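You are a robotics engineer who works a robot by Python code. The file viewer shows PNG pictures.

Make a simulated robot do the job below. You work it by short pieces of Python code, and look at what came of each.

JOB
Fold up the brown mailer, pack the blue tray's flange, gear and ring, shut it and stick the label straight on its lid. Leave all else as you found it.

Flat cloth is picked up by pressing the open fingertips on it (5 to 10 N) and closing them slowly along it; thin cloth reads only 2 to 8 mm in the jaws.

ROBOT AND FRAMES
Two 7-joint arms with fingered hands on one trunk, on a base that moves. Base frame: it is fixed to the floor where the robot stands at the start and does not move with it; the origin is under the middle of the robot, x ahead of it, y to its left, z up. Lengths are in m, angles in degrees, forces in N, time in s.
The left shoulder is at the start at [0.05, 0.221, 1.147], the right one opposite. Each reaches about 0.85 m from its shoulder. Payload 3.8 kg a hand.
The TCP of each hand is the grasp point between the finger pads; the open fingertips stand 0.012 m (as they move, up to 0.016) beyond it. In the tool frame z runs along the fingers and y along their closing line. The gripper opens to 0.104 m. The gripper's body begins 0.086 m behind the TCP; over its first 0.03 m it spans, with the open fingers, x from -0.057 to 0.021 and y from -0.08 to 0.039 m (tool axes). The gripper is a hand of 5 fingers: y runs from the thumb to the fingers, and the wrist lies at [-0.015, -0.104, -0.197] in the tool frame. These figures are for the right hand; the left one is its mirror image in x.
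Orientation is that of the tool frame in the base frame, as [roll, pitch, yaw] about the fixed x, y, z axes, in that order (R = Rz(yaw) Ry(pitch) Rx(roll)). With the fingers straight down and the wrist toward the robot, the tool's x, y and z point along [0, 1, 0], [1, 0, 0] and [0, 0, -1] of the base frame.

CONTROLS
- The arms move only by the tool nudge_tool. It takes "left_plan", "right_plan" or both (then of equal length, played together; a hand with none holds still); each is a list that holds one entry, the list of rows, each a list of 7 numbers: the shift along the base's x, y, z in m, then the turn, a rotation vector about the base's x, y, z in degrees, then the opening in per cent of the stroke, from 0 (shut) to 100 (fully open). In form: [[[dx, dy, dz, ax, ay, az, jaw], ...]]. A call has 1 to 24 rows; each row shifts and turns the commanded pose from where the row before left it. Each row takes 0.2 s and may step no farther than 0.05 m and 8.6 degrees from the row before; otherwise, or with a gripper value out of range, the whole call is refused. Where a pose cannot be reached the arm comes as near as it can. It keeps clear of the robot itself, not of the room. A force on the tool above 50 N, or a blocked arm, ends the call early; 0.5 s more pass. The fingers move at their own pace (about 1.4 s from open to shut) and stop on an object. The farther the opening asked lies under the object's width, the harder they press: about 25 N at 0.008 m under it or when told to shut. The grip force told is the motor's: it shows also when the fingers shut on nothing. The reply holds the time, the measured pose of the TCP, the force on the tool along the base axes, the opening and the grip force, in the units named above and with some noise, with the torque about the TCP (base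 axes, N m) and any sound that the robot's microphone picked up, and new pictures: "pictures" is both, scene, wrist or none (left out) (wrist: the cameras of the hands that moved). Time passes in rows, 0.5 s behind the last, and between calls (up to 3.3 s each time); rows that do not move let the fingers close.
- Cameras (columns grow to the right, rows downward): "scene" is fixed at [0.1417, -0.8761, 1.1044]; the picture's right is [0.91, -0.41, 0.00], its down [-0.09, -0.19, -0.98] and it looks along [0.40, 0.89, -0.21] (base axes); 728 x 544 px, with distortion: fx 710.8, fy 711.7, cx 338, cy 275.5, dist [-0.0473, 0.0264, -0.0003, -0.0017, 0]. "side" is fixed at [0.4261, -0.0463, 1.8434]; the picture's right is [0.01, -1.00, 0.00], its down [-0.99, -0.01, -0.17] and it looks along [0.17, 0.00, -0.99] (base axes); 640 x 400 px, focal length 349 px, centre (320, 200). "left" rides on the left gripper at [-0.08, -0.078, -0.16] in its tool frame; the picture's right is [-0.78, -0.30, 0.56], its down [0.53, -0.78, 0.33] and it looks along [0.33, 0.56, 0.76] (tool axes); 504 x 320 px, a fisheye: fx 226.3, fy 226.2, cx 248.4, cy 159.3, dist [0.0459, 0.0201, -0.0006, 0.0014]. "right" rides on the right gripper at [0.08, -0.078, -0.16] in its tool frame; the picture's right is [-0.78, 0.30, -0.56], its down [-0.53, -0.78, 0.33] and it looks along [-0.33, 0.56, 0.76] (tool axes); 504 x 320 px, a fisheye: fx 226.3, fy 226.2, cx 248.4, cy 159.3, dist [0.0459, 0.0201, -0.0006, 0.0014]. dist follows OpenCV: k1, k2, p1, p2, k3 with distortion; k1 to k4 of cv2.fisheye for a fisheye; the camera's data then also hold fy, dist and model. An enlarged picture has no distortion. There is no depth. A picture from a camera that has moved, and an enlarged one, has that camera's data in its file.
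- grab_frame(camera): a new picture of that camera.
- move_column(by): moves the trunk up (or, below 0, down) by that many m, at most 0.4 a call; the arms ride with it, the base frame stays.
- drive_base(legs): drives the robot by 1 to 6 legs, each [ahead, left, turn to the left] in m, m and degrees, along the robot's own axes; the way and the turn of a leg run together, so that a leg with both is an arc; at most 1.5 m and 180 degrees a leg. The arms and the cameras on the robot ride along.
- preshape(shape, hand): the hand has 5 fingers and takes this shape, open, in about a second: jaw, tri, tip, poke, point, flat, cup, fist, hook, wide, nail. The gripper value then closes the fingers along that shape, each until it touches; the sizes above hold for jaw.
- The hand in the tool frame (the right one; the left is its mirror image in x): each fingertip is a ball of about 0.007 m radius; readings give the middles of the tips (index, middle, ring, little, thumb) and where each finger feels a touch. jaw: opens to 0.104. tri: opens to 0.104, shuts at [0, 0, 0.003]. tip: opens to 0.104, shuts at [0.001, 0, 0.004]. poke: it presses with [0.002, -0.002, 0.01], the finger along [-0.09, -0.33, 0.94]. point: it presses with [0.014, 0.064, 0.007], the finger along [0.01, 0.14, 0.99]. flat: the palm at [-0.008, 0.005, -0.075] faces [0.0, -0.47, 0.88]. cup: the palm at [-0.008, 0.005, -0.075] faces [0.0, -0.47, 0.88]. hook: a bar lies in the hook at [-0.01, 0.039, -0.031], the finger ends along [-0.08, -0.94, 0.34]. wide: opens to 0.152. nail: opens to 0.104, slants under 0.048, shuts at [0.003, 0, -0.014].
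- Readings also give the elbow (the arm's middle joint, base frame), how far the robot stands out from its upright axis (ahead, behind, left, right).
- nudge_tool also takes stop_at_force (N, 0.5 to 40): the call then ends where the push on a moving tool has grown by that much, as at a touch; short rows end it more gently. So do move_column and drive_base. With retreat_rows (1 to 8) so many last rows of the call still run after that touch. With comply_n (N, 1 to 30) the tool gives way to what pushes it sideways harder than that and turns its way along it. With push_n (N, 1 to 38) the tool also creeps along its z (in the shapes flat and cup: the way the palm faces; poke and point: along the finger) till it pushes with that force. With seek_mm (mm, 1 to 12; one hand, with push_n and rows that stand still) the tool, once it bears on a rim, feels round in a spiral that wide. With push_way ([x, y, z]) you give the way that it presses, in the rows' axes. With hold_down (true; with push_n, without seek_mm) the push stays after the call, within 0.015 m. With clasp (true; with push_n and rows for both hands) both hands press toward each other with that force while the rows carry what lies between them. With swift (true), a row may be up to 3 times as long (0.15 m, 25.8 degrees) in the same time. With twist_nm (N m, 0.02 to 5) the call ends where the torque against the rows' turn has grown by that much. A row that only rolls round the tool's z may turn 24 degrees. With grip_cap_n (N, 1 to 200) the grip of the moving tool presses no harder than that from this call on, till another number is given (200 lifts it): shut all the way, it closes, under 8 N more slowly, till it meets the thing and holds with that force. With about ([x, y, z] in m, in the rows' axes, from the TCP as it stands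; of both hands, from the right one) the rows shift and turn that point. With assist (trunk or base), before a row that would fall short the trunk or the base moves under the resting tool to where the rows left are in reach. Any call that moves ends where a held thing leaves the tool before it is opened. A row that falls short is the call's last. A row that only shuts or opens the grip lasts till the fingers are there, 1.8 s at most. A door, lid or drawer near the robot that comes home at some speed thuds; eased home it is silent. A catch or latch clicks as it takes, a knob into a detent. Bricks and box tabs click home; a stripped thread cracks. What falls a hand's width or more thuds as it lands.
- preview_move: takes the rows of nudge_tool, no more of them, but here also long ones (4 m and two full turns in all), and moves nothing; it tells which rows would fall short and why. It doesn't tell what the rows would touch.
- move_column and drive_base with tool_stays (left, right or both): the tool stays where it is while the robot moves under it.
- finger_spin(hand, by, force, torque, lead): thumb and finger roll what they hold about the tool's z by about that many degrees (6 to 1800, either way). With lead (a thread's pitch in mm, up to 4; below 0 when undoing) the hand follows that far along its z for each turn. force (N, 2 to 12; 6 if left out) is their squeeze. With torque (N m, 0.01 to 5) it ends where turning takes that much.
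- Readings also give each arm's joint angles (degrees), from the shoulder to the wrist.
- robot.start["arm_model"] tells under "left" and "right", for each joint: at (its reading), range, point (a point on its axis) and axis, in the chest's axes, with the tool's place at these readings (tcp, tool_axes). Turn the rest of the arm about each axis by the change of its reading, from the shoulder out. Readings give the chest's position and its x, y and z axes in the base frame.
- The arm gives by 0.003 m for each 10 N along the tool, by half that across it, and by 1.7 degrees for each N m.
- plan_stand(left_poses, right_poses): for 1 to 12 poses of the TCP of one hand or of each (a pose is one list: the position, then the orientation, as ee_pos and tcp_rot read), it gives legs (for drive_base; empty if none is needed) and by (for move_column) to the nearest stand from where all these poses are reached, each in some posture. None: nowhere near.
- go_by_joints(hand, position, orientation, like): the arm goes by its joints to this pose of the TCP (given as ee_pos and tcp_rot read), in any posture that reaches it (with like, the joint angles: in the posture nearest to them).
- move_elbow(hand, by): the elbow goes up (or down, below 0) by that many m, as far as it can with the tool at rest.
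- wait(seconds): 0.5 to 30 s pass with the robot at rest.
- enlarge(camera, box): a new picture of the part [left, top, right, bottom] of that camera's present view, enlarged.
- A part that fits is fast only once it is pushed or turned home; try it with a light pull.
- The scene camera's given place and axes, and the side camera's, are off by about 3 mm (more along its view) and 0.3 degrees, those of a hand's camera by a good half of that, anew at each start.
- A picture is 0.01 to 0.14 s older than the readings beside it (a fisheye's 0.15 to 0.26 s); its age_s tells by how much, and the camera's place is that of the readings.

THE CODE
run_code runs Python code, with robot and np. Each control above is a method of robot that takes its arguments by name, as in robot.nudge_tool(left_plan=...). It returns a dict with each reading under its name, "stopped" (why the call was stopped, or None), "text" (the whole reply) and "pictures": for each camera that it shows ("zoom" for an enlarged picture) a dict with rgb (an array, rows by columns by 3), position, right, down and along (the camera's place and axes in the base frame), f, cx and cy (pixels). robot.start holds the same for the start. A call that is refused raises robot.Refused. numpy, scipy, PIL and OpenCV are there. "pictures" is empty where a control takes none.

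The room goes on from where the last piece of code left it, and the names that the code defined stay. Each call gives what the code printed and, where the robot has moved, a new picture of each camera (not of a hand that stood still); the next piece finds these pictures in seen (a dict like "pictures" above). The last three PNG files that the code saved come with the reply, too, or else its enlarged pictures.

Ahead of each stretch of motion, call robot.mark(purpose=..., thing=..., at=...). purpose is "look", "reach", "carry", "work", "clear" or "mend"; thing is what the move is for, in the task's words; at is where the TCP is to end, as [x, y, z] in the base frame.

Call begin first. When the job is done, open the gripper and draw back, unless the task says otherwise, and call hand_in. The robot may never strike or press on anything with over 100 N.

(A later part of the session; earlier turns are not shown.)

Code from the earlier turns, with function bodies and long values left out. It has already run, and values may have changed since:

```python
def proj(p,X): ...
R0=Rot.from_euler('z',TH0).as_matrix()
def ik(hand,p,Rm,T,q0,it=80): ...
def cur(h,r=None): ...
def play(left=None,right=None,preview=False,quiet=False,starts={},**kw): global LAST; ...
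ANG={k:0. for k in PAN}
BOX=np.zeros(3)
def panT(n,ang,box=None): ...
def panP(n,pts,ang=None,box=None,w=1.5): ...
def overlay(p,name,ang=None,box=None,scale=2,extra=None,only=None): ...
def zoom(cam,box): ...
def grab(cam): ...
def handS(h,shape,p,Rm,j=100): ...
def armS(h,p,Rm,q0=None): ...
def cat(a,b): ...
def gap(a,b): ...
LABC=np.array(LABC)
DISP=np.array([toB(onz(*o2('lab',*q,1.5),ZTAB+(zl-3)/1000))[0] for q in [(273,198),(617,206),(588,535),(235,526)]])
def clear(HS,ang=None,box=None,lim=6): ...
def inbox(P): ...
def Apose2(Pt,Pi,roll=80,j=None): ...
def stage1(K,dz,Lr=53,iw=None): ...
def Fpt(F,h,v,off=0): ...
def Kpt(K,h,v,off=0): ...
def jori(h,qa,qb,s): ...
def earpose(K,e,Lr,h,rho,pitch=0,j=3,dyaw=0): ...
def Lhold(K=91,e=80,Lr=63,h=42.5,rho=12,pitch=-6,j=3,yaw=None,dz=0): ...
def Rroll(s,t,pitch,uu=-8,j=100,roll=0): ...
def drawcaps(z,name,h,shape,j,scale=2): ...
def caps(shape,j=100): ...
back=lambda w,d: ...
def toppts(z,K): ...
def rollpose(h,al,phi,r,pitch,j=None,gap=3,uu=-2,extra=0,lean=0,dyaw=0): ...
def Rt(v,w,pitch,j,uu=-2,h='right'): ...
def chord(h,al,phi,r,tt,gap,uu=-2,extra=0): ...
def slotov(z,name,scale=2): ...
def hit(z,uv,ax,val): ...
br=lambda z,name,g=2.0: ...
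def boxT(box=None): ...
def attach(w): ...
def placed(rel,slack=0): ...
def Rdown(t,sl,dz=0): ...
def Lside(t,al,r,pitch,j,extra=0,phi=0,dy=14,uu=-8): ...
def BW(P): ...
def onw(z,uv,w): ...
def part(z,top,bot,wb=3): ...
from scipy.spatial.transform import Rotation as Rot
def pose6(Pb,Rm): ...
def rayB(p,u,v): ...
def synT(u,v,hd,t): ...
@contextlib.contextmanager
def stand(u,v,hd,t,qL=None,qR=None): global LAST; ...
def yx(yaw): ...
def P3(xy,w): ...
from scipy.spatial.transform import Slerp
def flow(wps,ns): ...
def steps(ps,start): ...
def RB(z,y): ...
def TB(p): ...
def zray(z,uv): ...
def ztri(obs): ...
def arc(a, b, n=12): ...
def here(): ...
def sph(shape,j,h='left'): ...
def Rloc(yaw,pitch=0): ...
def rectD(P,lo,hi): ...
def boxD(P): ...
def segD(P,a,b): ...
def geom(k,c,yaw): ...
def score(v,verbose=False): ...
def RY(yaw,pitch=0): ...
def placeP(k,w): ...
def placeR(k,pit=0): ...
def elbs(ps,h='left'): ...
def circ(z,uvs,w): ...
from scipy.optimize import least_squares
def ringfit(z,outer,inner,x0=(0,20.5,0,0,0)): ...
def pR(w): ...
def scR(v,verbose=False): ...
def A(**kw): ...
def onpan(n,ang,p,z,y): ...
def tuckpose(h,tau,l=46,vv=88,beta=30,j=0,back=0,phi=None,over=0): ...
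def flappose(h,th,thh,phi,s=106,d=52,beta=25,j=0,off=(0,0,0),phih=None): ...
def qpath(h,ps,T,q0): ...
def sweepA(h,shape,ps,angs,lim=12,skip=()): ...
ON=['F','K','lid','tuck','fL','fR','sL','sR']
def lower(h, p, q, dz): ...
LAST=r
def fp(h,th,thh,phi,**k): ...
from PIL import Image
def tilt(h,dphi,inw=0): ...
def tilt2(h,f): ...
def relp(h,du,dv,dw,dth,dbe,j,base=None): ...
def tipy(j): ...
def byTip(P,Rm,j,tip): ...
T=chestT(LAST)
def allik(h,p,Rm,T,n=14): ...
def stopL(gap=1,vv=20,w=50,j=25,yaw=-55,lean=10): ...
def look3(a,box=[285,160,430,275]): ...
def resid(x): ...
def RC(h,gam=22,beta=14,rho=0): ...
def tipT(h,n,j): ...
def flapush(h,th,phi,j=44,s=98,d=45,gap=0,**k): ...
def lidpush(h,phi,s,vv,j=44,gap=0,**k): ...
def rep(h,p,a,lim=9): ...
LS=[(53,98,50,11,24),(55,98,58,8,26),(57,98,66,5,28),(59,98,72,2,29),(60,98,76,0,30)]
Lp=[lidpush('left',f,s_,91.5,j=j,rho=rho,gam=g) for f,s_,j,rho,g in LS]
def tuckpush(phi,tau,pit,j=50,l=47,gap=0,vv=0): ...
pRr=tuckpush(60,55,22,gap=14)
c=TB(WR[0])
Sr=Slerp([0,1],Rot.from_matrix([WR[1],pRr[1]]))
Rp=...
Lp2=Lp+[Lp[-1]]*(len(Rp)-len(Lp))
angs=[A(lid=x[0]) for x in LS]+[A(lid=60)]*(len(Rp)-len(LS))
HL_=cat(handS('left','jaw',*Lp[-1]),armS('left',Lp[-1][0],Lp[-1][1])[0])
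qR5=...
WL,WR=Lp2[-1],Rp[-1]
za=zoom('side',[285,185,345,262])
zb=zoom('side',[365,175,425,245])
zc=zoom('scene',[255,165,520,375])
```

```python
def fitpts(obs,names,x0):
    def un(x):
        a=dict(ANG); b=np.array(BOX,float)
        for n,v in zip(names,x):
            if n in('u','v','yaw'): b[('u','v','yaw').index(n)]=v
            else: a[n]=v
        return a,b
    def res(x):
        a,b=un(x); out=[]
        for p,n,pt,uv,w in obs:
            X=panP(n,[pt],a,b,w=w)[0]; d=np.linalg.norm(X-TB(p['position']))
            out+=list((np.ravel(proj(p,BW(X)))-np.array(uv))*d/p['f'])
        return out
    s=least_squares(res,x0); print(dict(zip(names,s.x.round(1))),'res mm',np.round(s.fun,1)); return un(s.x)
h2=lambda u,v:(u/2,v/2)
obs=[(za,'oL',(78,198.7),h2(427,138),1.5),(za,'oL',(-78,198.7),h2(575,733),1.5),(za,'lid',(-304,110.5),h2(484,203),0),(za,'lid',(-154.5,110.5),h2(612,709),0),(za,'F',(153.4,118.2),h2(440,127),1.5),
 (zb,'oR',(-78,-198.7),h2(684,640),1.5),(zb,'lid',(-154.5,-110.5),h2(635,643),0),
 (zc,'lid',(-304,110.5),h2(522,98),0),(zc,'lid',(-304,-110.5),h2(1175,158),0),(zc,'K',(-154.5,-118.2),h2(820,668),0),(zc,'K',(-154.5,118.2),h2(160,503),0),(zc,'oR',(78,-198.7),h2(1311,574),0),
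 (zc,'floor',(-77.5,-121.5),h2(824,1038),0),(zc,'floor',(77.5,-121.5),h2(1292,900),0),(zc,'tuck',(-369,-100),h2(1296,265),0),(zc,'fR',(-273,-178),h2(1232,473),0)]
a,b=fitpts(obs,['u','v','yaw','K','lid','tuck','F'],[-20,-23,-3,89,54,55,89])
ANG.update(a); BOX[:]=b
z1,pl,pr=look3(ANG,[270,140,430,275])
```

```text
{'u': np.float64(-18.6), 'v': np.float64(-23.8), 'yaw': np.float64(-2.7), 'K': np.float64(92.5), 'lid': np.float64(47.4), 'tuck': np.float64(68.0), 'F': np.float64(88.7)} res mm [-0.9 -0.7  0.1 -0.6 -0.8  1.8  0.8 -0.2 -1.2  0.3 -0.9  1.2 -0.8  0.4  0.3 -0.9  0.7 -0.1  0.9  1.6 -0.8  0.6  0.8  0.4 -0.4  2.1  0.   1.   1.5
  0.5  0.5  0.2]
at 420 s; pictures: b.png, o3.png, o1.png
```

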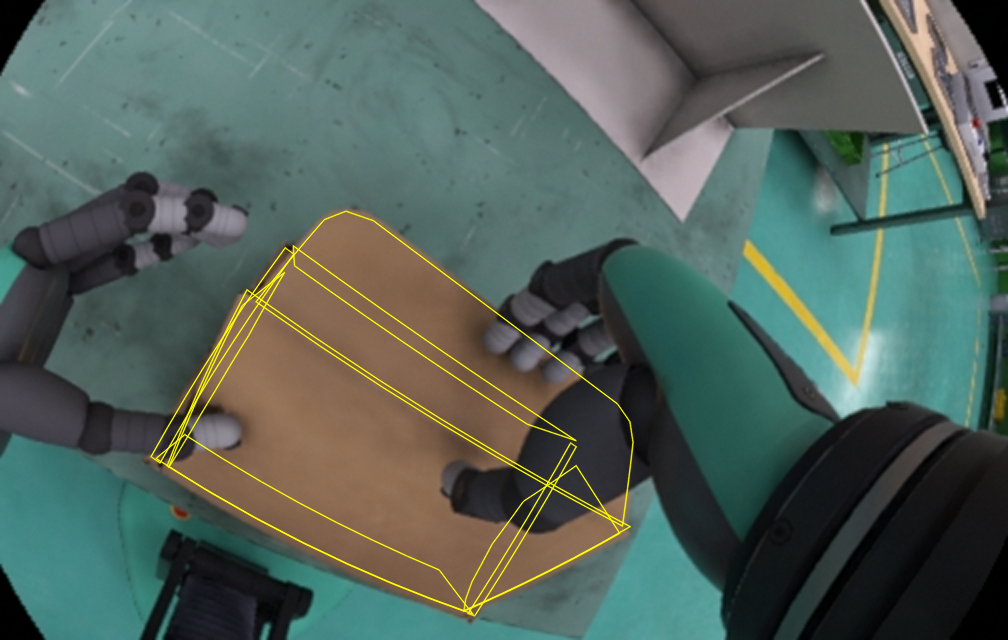

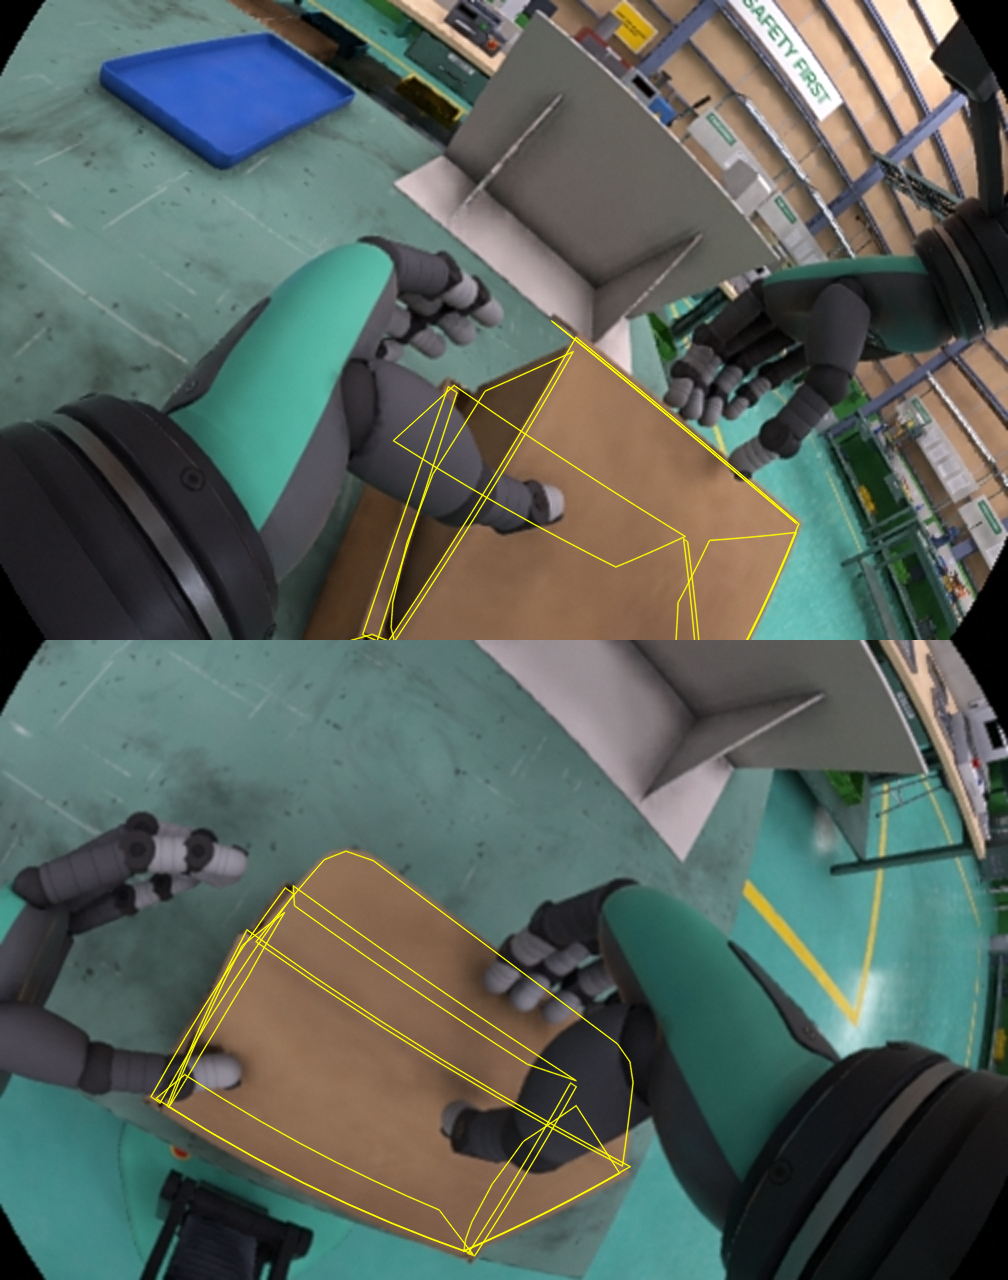

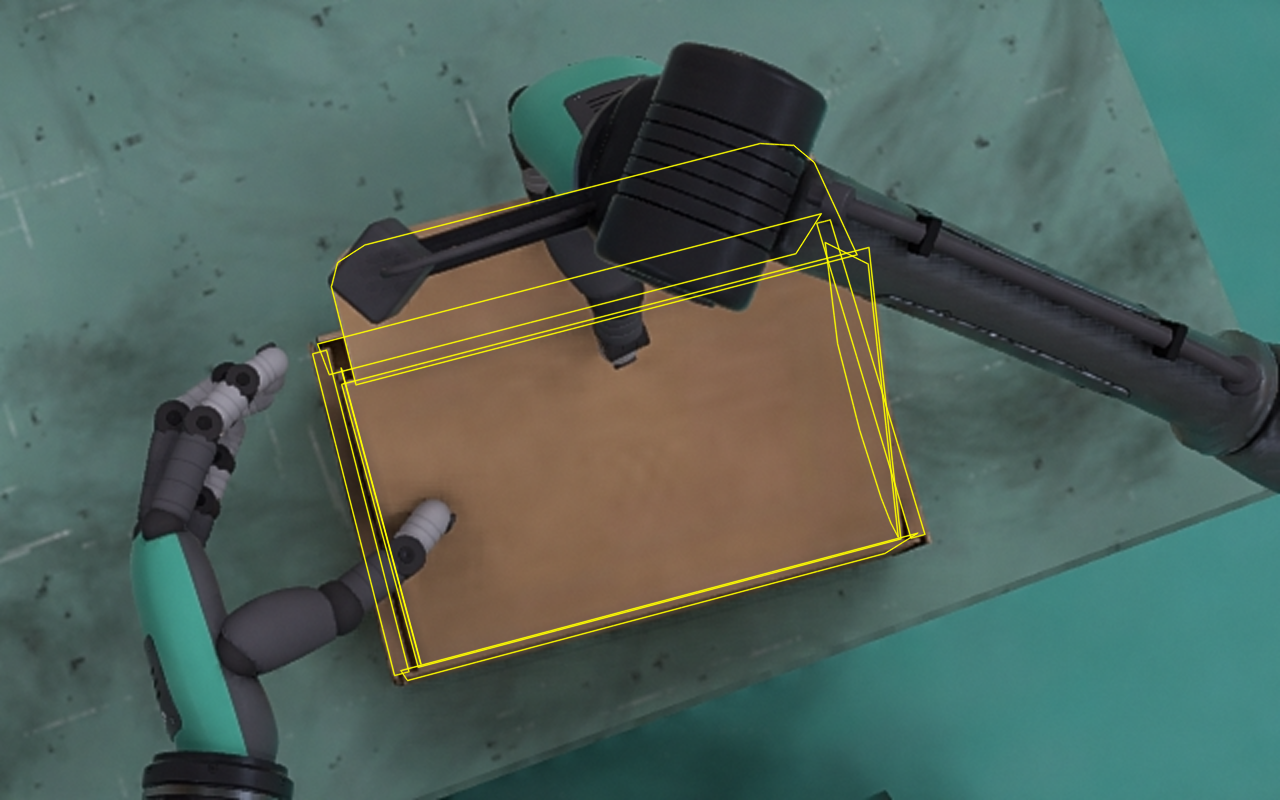

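```python
sR=cur('right'); tp=TB(sR[0])+(R0.T@sR[1])@np.array([-2.5,tipy(50),4])
Tt=panT('tuck',ANG,None); print('fingertips on tuck',(np.linalg.inv(Tt)@np.r_[tp,1])[:3].round(1))
S1=[(47.4,72,23,49),(47.8,78,24,49),(48.3,85,25,49),(49,92,26,49),(49.7,99,27,49),(50.4,105,28,49),(51,111,29,49)]
Rp=[tuckpush(f,t,pit,l=l,vv=2,j=50,gap=1) for f,t,pit,l in S1]
print(steps(Rp,sR))
for p,x in zip(Rp,S1): print(x,TB(p[0]).round(0),clear(handS('right','jaw',*p),A(lid=x[0],tuck=x[1]),None,16))
robot.mark(purpose="work",thing="tuck of the mailer's lid",at=[float(x) for x in tuckpush(67,111,40)[0]])
r=play(right=Rp); WR=Rp[-1]
a=A(lid=51,tuck=109)
def look4(a):
    z1=zoom('side',[270,140,430,275]); zc=zoom('scene',[255,165,520,375]); pl=grab('left')
    overlay(pl,'o3.png',ang=a,scale=2,only=ON); overlay(z1,'o1.png',ang=a,scale=2,only=ON); overlay(zc,'o2.png',ang=a,scale=2,only=ON); return z1,zc,pl
z1,zc,pl=look4(a)
```

```text
fingertips on tuck [-349.6    2.4   -8.3]
(np.float64(6.8), np.float64(6.6))
(47.4, 72, 23, 49) [ 41. -20. 174.] {'lid:th': 5.9, 'tuck:fin': 0.7, 'tuck:th': 7.5}
(47.8, 78, 24, 49) [ 39. -20. 168.] {'lid:th': 3.9, 'tuck:fin': 0.6, 'tuck:th': 6.7}
(48.3, 85, 25, 49) [ 37. -20. 162.] {'lid:th': 2.0, 'tuck:fin': 0.5, 'tuck:th': 7.4}
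(49, 92, 26, 49) [ 34. -20. 156.] {'lid:th': 0.8, 'tuck:fin': 0.5, 'tuck:th': 9.0}
(49.7, 99, 27, 49) [ 31. -20. 150.] {'lid:th': 0.3, 'tuck:fin': 0.4, 'tuck:th': 9.8}
(50.4, 105, 28, 49) [ 28. -19. 146.] {'lid:th': 0.5, 'tuck:fin': 0.4, 'tuck:th': 11.7}
(51, 111, 29, 49) [ 24. -19. 142.] {'lid:th': 1.3, 'tuck:fin': 0.4, 'tuck:th': 14.6}
t 422.1 stopped: None
  left B [  5.9  92.3 139.8] F [-0.7 -0.9  0.1] w 0.0777 g 0.0 jaw q [ -6.  21.  -7. 121.  33. -29.  70.]
     idx [ 49.6 111.9 144.1] thumb [-33.9  65.3 139.1]
  right B [ 27.7 -19.2 144.8] F [ 2.  -0.6  2.8] w 0.0531 g 0.1 jaw q [  77.   10.  -64.   69.   58. -100.   59.]
     idx [ 55.5 -16.2 125.2] thumb [ -3.3 -15.7 157.7]
  * right_touch [None, [-0.016, 0.0336, 0.0116], None, None, [0.0008, -0.0281, 0.0074]]
  * right joints allow a turn about the tool's z of [50.0, -100.0]
at 422 s; pictures: scene, right, side, o3.png, o1.png, o2.png
```

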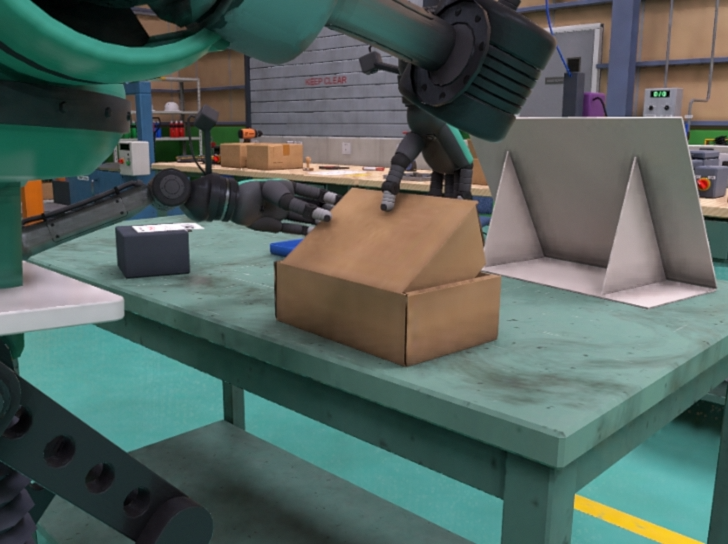

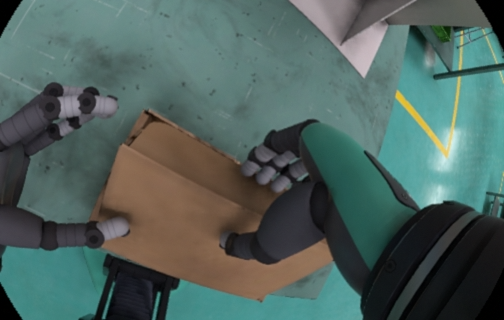

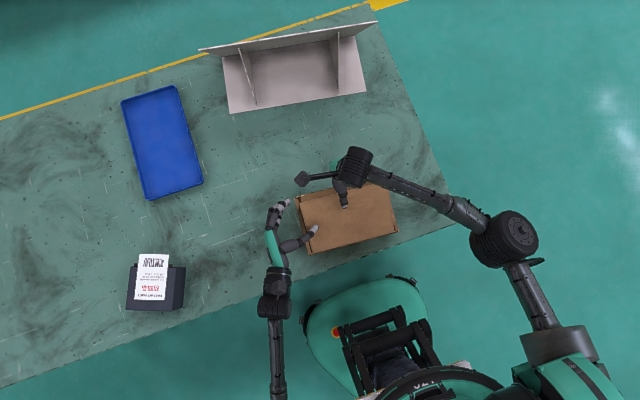

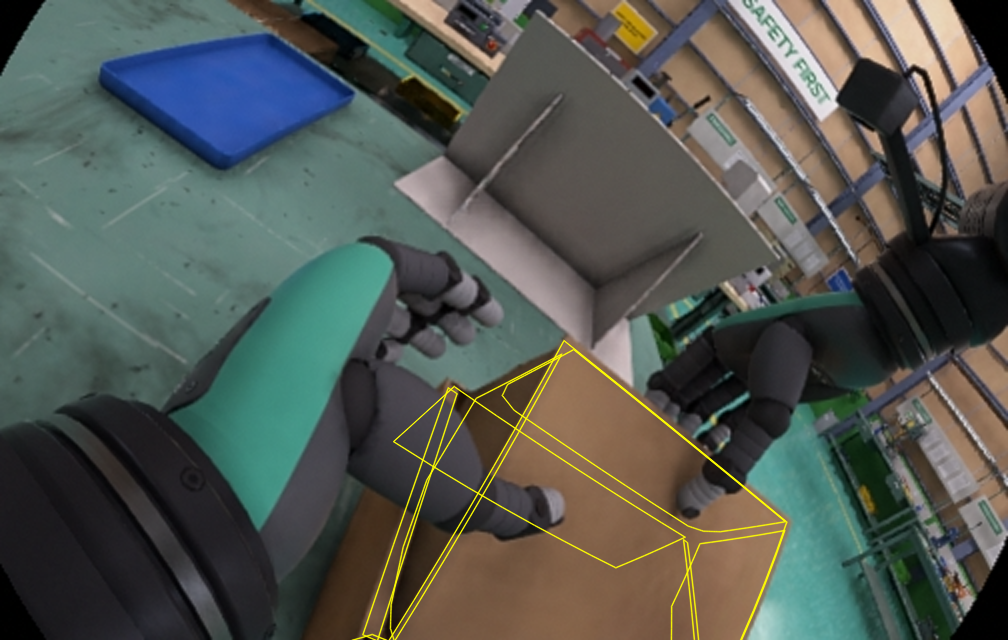

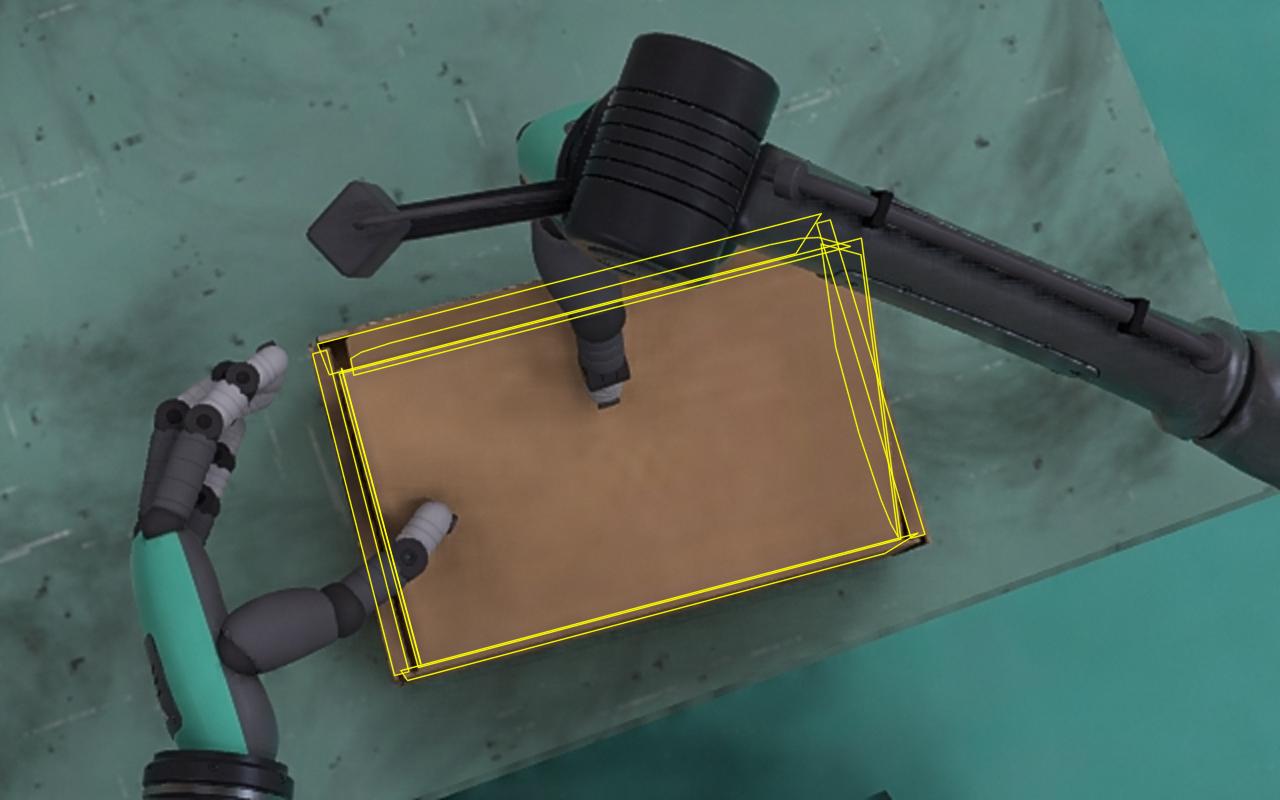

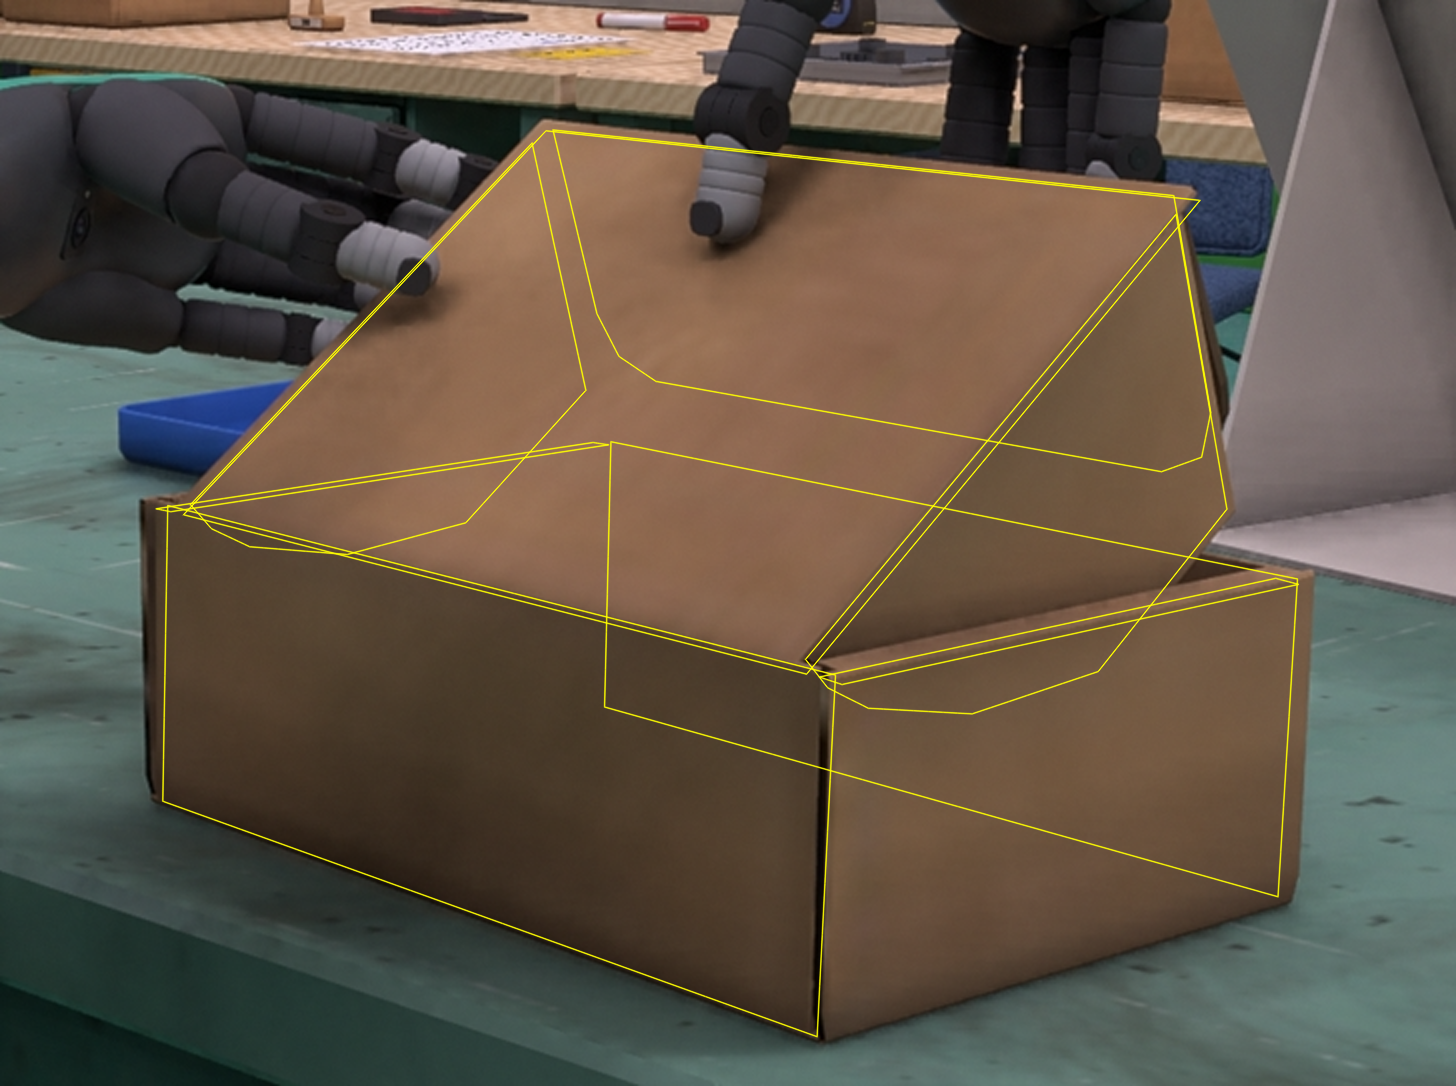

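```python
S2=[(53,113.5,30.5,49),(55.5,115,32.5,49),(58,115.5,34.5,49)]
Rp=[tuckpush(f,t,pit,l=l,vv=2,j=50,gap=1) for f,t,pit,l in S2]
r=play(right=Rp,starts={'right':WR}); WR=Rp[-1]
z1=zoom('side',[290,170,350,225]); zc=zoom('scene',[430,215,520,310]); zr=zoom('right',[105,95,305,235])
for n,z in (('o1.png',z1),('o2.png',zc),('o3.png',zr)): Image.fromarray(z['rgb']).resize((int(z['rgb'].shape[1]*1.5),int(z['rgb'].shape[0]*1.5)),Image.LANCZOS).save(n)
```

```text
t 423.3 stopped: None
  left B [  6.   92.  139.8] F [-0.3 -0.3 -0.4] w 0.0777 g 0.0 jaw q [ -6.  21.  -7. 121.  33. -29.  70.]
     idx [ 49.7 111.7 144.1] thumb [-33.7  65.1 139.1]
  right B [ 30.9 -19.  127.2] F [2.1 0.1 3. ] w 0.052 g 0.1 jaw q [  76.    7.  -64.   61.   60. -100.   55.]
     idx [ 56.7 -15.7 105.1] thumb [  1.3 -15.5 143.7]
  * right_touch [None, [-0.0145, 0.0325, 0.0125], None, None, [0.0008, -0.0276, 0.0067]]
  * right joints allow a turn about the tool's z of [40.0, -80.0]
at 423 s; pictures: scene, right, side, o1.png, o2.png, o3.png
```

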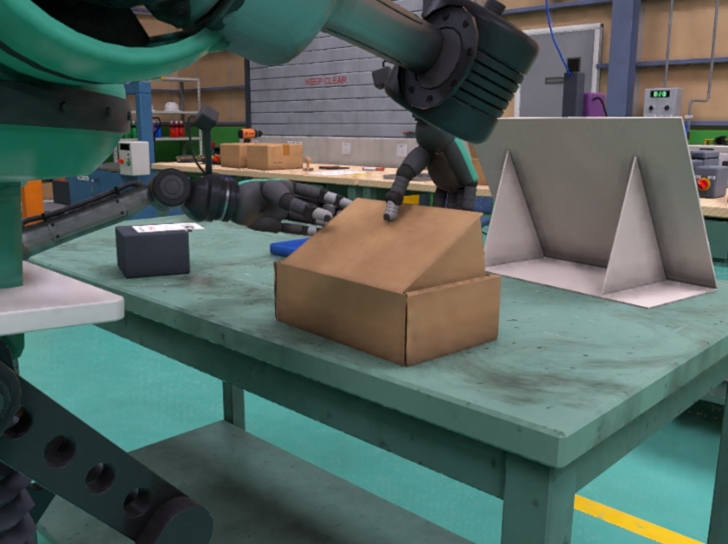

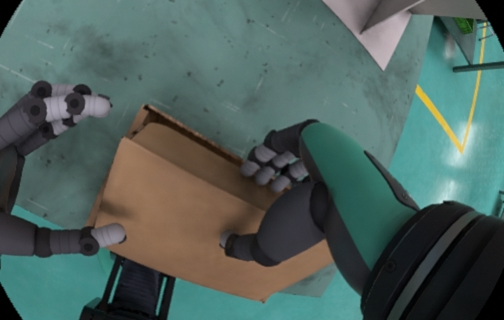

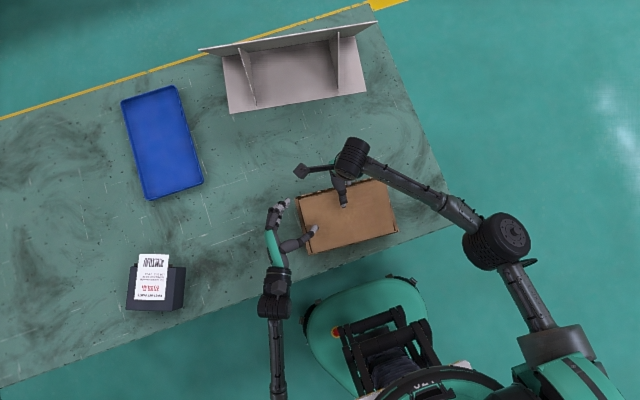

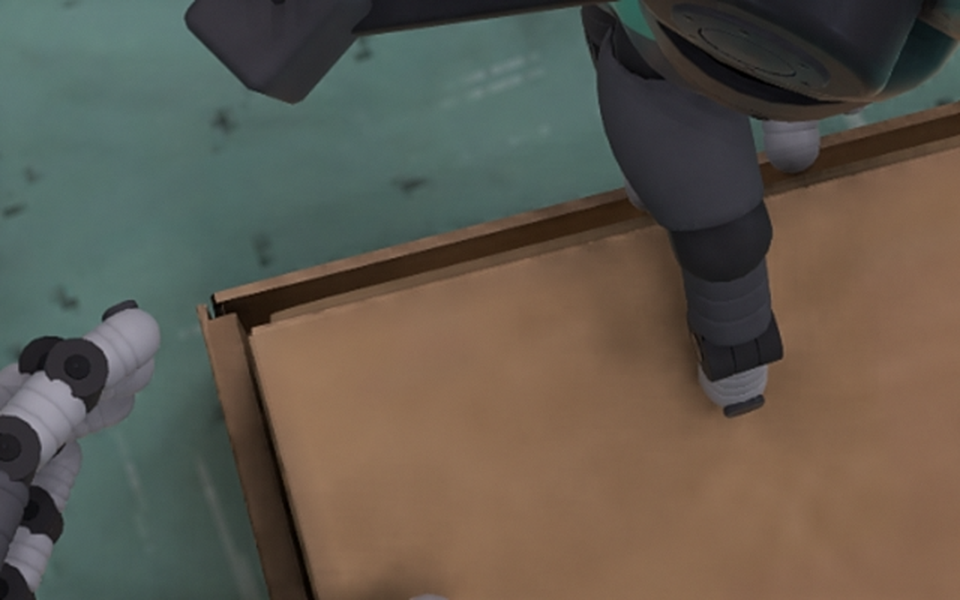

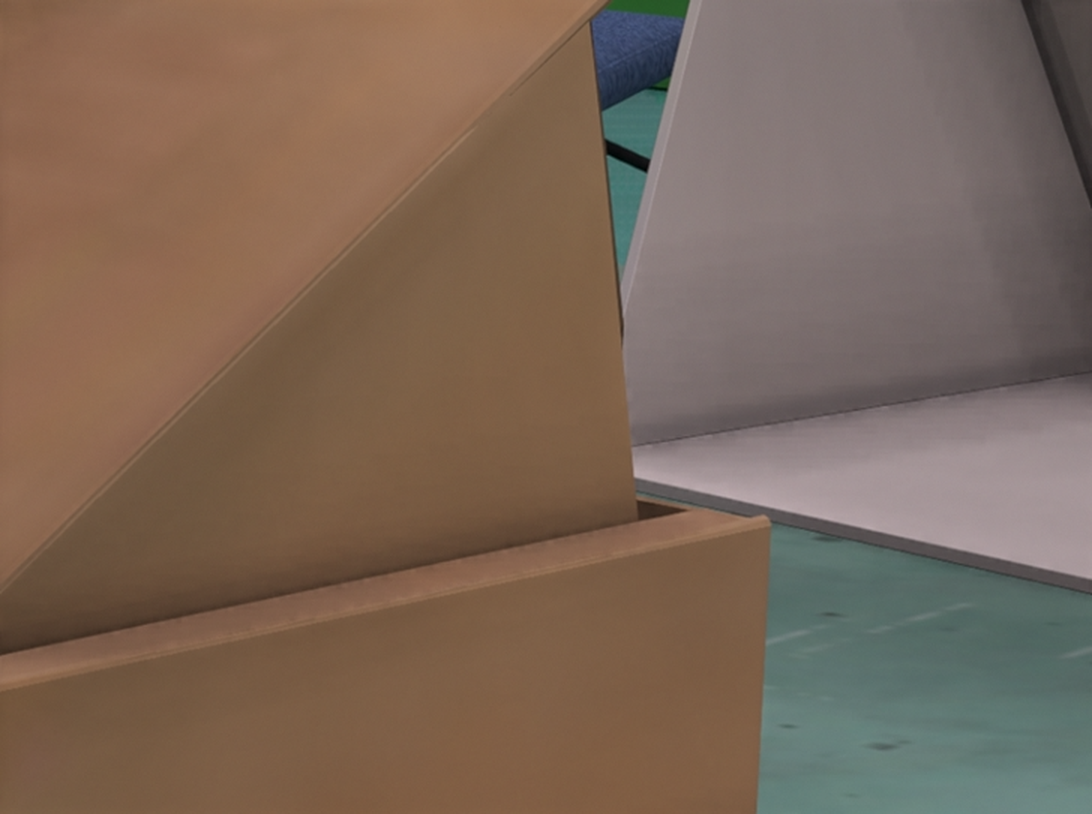

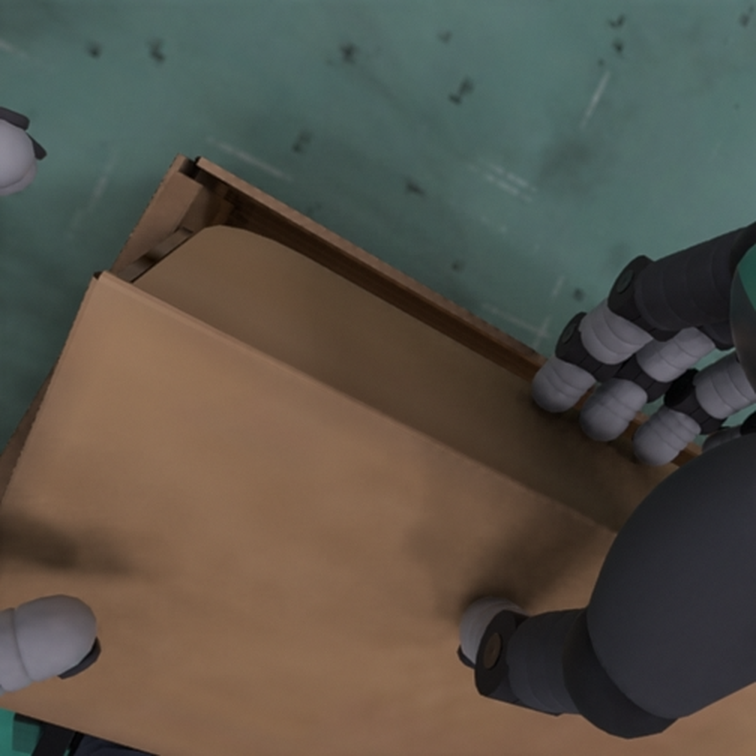

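```python
Tl=panT('lid',A(lid=58),None); th=TB(WR[0])+(R0.T@WR[1])@tipT('right','th',50); thl=(np.linalg.inv(Tl)@np.r_[th,1])[:3]; print('thumb on lid',thl.round(1))
def thumbpress(phi,pit,j,dz=0):
    P=(panT('lid',A(lid=phi),None)@np.r_[thl+[0,0,dz],1])[:3]
    return byTip(P,RY(BOX[2],pit),j,tipT('right','th',j))
S3=[(60.5,115.5,36.5,49),(63,115.5,38.5,49),(65,115,39.5,49)]
Rp=[tuckpush(f,t,pit,l=l,vv=2,j=50,gap=1) for f,t,pit,l in S3]
S4=[(67,35.5,50),(69.5,30,51),(72,25,53),(75,21,56),(78,18,60)]
Rp+=[thumbpress(*x) for x in S4]
print(steps(Rp,WR))
for p,f in zip(Rp,[x[0] for x in S3+S4]): print(f,np.round(inbox(TB(p[0])+(R0.T@p[1])@np.array([-2.5,tipy(p[2]),4])),0),clear(handS('right','jaw',*p),A(lid=f,tuck=108),None,10))
```

```text
thumb on lid [-264.5    8.5   -9.9]
(np.float64(6.0), np.float64(5.5))
60.5 [[70.  2. 98.]] {'lid:th': 1.3, 'tuck:fin': -6.1}
63 [[71.  2. 91.]] {'F:fin': 8.4, 'lid:th': 1.1, 'tuck:fin': -6.1}
65 [[72.  2. 86.]] {'F:fin': 3.5, 'lid:th': 0.5, 'tuck:fin': -5.7}
67 [[77.  2. 88.]] {'F:fin': 3.4, 'lid:th': 1.6, 'tuck:fin': 0.2}
69.5 [[84.  2. 88.]] {'F:fin': 4.1, 'lid:th': 1.8, 'tuck:fin': 6.4}
72 [[90.  1. 88.]] {'F:fin': 6.8, 'lid:th': 1.9}
75 [[97.  1. 86.]] {'lid:th': 2.0}
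78 [[104.   1.  83.]] {'lid:th': 2.2}
at 423 s; pictures: none, as the robot has not moved
```

```python
robot.mark(purpose="work",thing="lid of the brown mailer",at=[float(x) for x in thumbpress(88,14,62)[0]])
r=play(right=Rp,starts={'right':WR}); WR=Rp[-1]
z1=zoom('side',[285,165,415,265]); zc=zoom('scene',[255,205,520,375]); zr=zoom('right',[85,95,305,255])
```

```text
t 425.4 stopped: None
  left B [  5.5  92.2 140.1] F [ 0.3  0.3 -0.1] w 0.0777 g 0.1 jaw q [ -6.  21.  -7. 121.  33. -29.  70.]
     idx [ 49.2 111.9 144.5] thumb [-34.2  65.1 139.4]
  right B [ 51.4 -20.9  98.8] F [-1.5 -0.4  1.5] w 0.0609 g 0.1 jaw q [ 73.  13. -70.  73.  50. -90.  62.]
     idx [ 86.4 -19.2  82.7] thumb [ 13.  -16.4 109.8]
  * right_touch [None, None, None, None, [-0.0001, -0.0358, 0.0084]]
  * right joints allow a turn about the tool's z of [60.0, -100.0]
at 425 s; pictures: scene, right, side, 798_zoom.png, 799_zoom.png, 800_zoom.png
```

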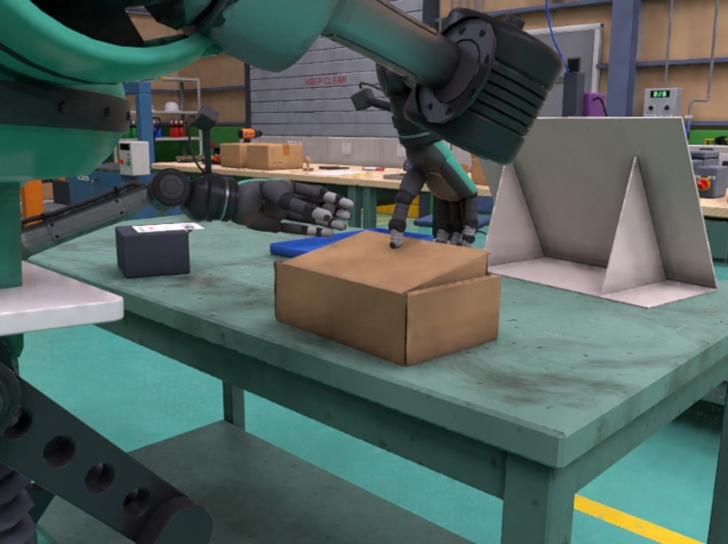

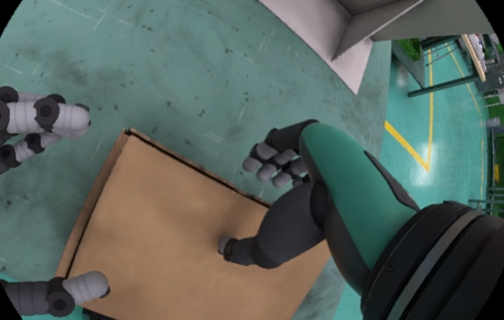

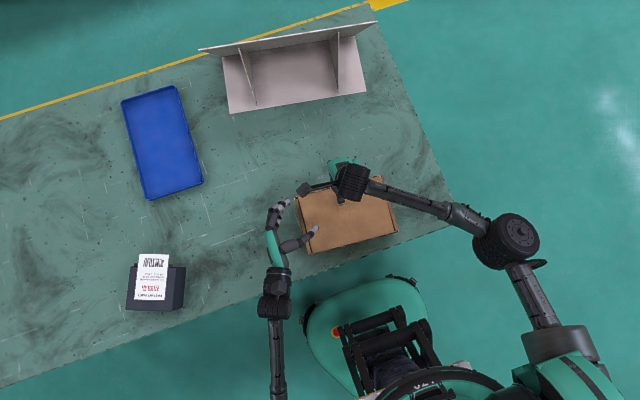

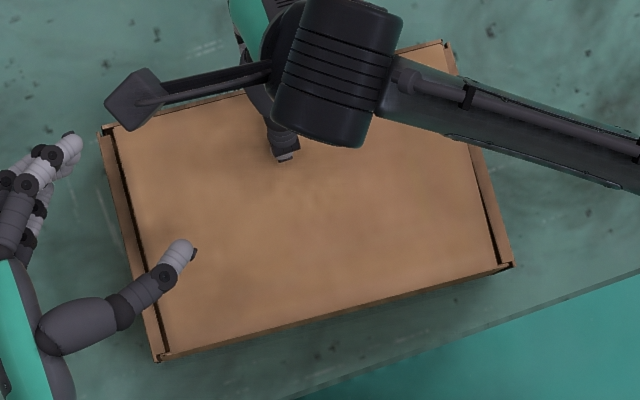

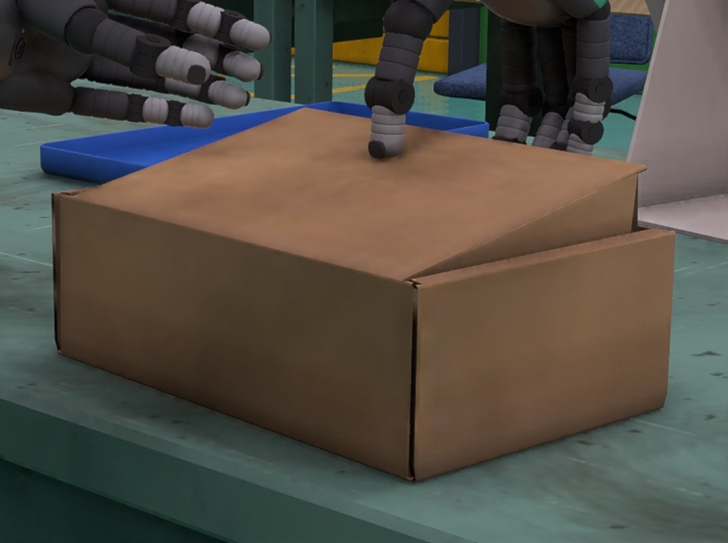

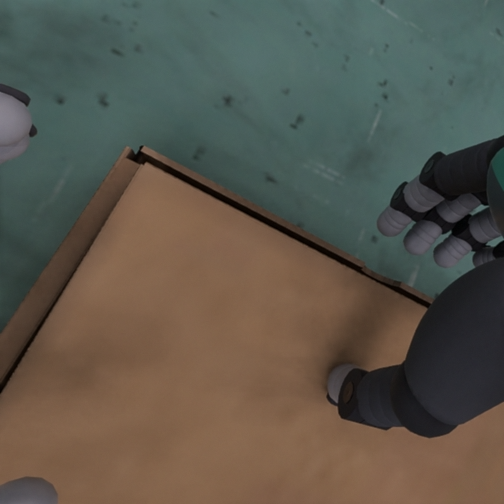

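```python
S5=[(80,17,60),(82,16,60),(84,15,60),(86,14,60),(88,13,60),(89.5,12.5,60),(91,12,60),(92.5,12,60),(94,12,60)]
Rp=[thumbpress(*x) for x in S5]
r=play(right=Rp,starts={'right':WR},stop_at_force=9); print(r.get('heard'))
zc=zoom('scene',[255,225,520,375]); zr=zoom('right',[85,95,305,255])
```

```text
t 427.9 stopped: stopped in row 9 (right hand): the force on the tool changed by as much as was asked; the commanded pose now lies on the row's line, as far along as the tool got
  left B [  5.7  92.3 139.9] F [ 0.3 -0.2  0.2] w 0.0777 g 0.2 jaw q [ -6.  21.  -7. 121.  33. -29.  70.]
     idx [ 49.4 112.  144.3] thumb [-34.1  65.4 139.1]
  right B [ 58.  -20.1  80.9] F [-0.4  0.1  3.4] w 0.0618 g 0.0 jaw q [ 71.  14. -72.  76.  44. -86.  65.]
     idx [ 94.5 -18.7  68.4] thumb [ 19.7 -15.   86.5]
  * right_touch [None, None, None, None, [0.0033, -0.0421, 0.0115]]
  * right joints allow a turn about the tool's z of [60.0, -100.0]
  * stopped in row 9 (right hand) the force on the tool changed by as much as was asked; the commanded pose now lies on the row's line, as far along as the tool got
None
at 428 s; pictures: scene, right, side, 803_zoom.png, 804_zoom.png
```

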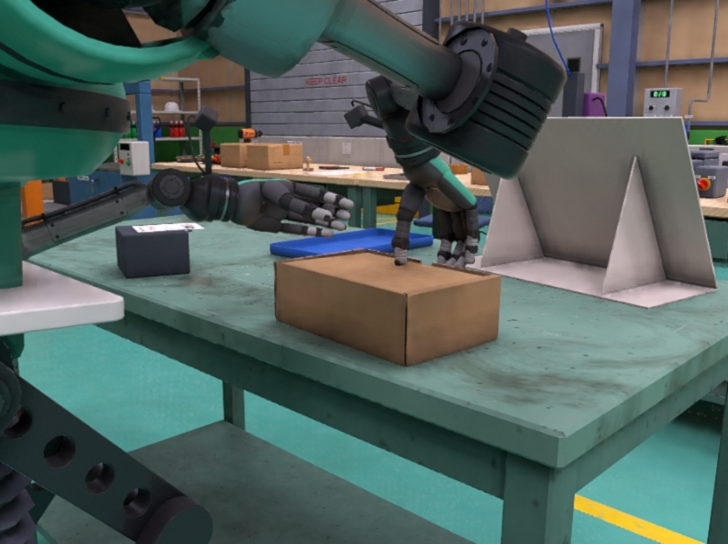

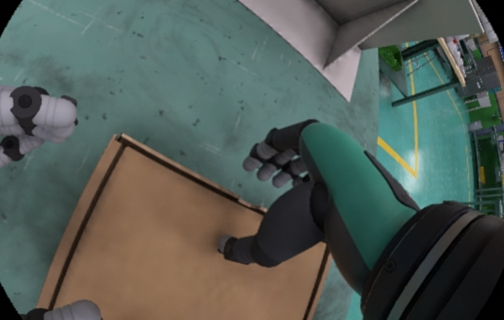

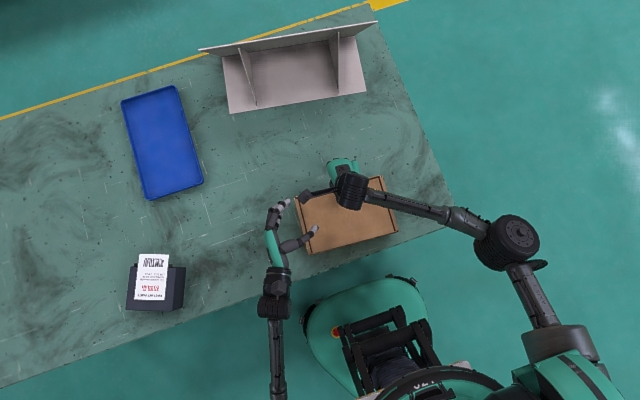

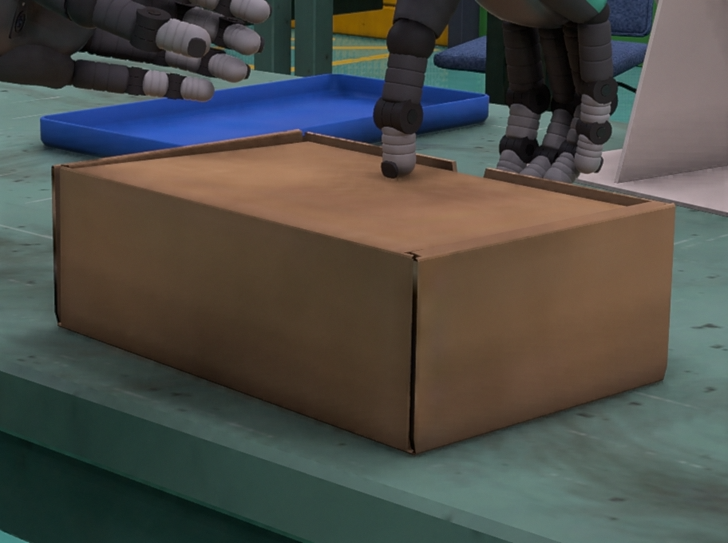

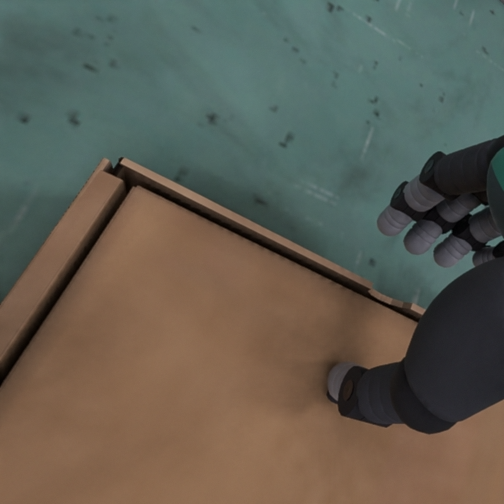

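```python
za=zoom('side',[118,245,195,320]); zb=zoom('scene',[105,205,215,285]); 
pl=grab('left'); print(proj(pl,BW([0,500,76])))
for n,z in (('o1.png',za),('o2.png',zb)): Image.fromarray(z['rgb']).resize((int(z['rgb'].shape[1]*2),int(z['rgb'].shape[0]*2)),Image.LANCZOS).save(n)
print(LABC,DISP)
```

```text
[[-63.4321  24.6102]]
[[ 45.1145 520.4656  75.2042]
 [ 20.3699 448.3678  75.1883]
 [-87.8827 485.3028  76.2421]
 [-62.6526 557.6013  76.2166]] [[  21.1324  551.4596   72.7128]
 [ -17.2276  438.5362   72.7128]
 [-121.0023  473.5191   72.7128]
 [ -82.2388  587.0029   72.7128]]
at 428 s; pictures: o1.png, o2.png
```

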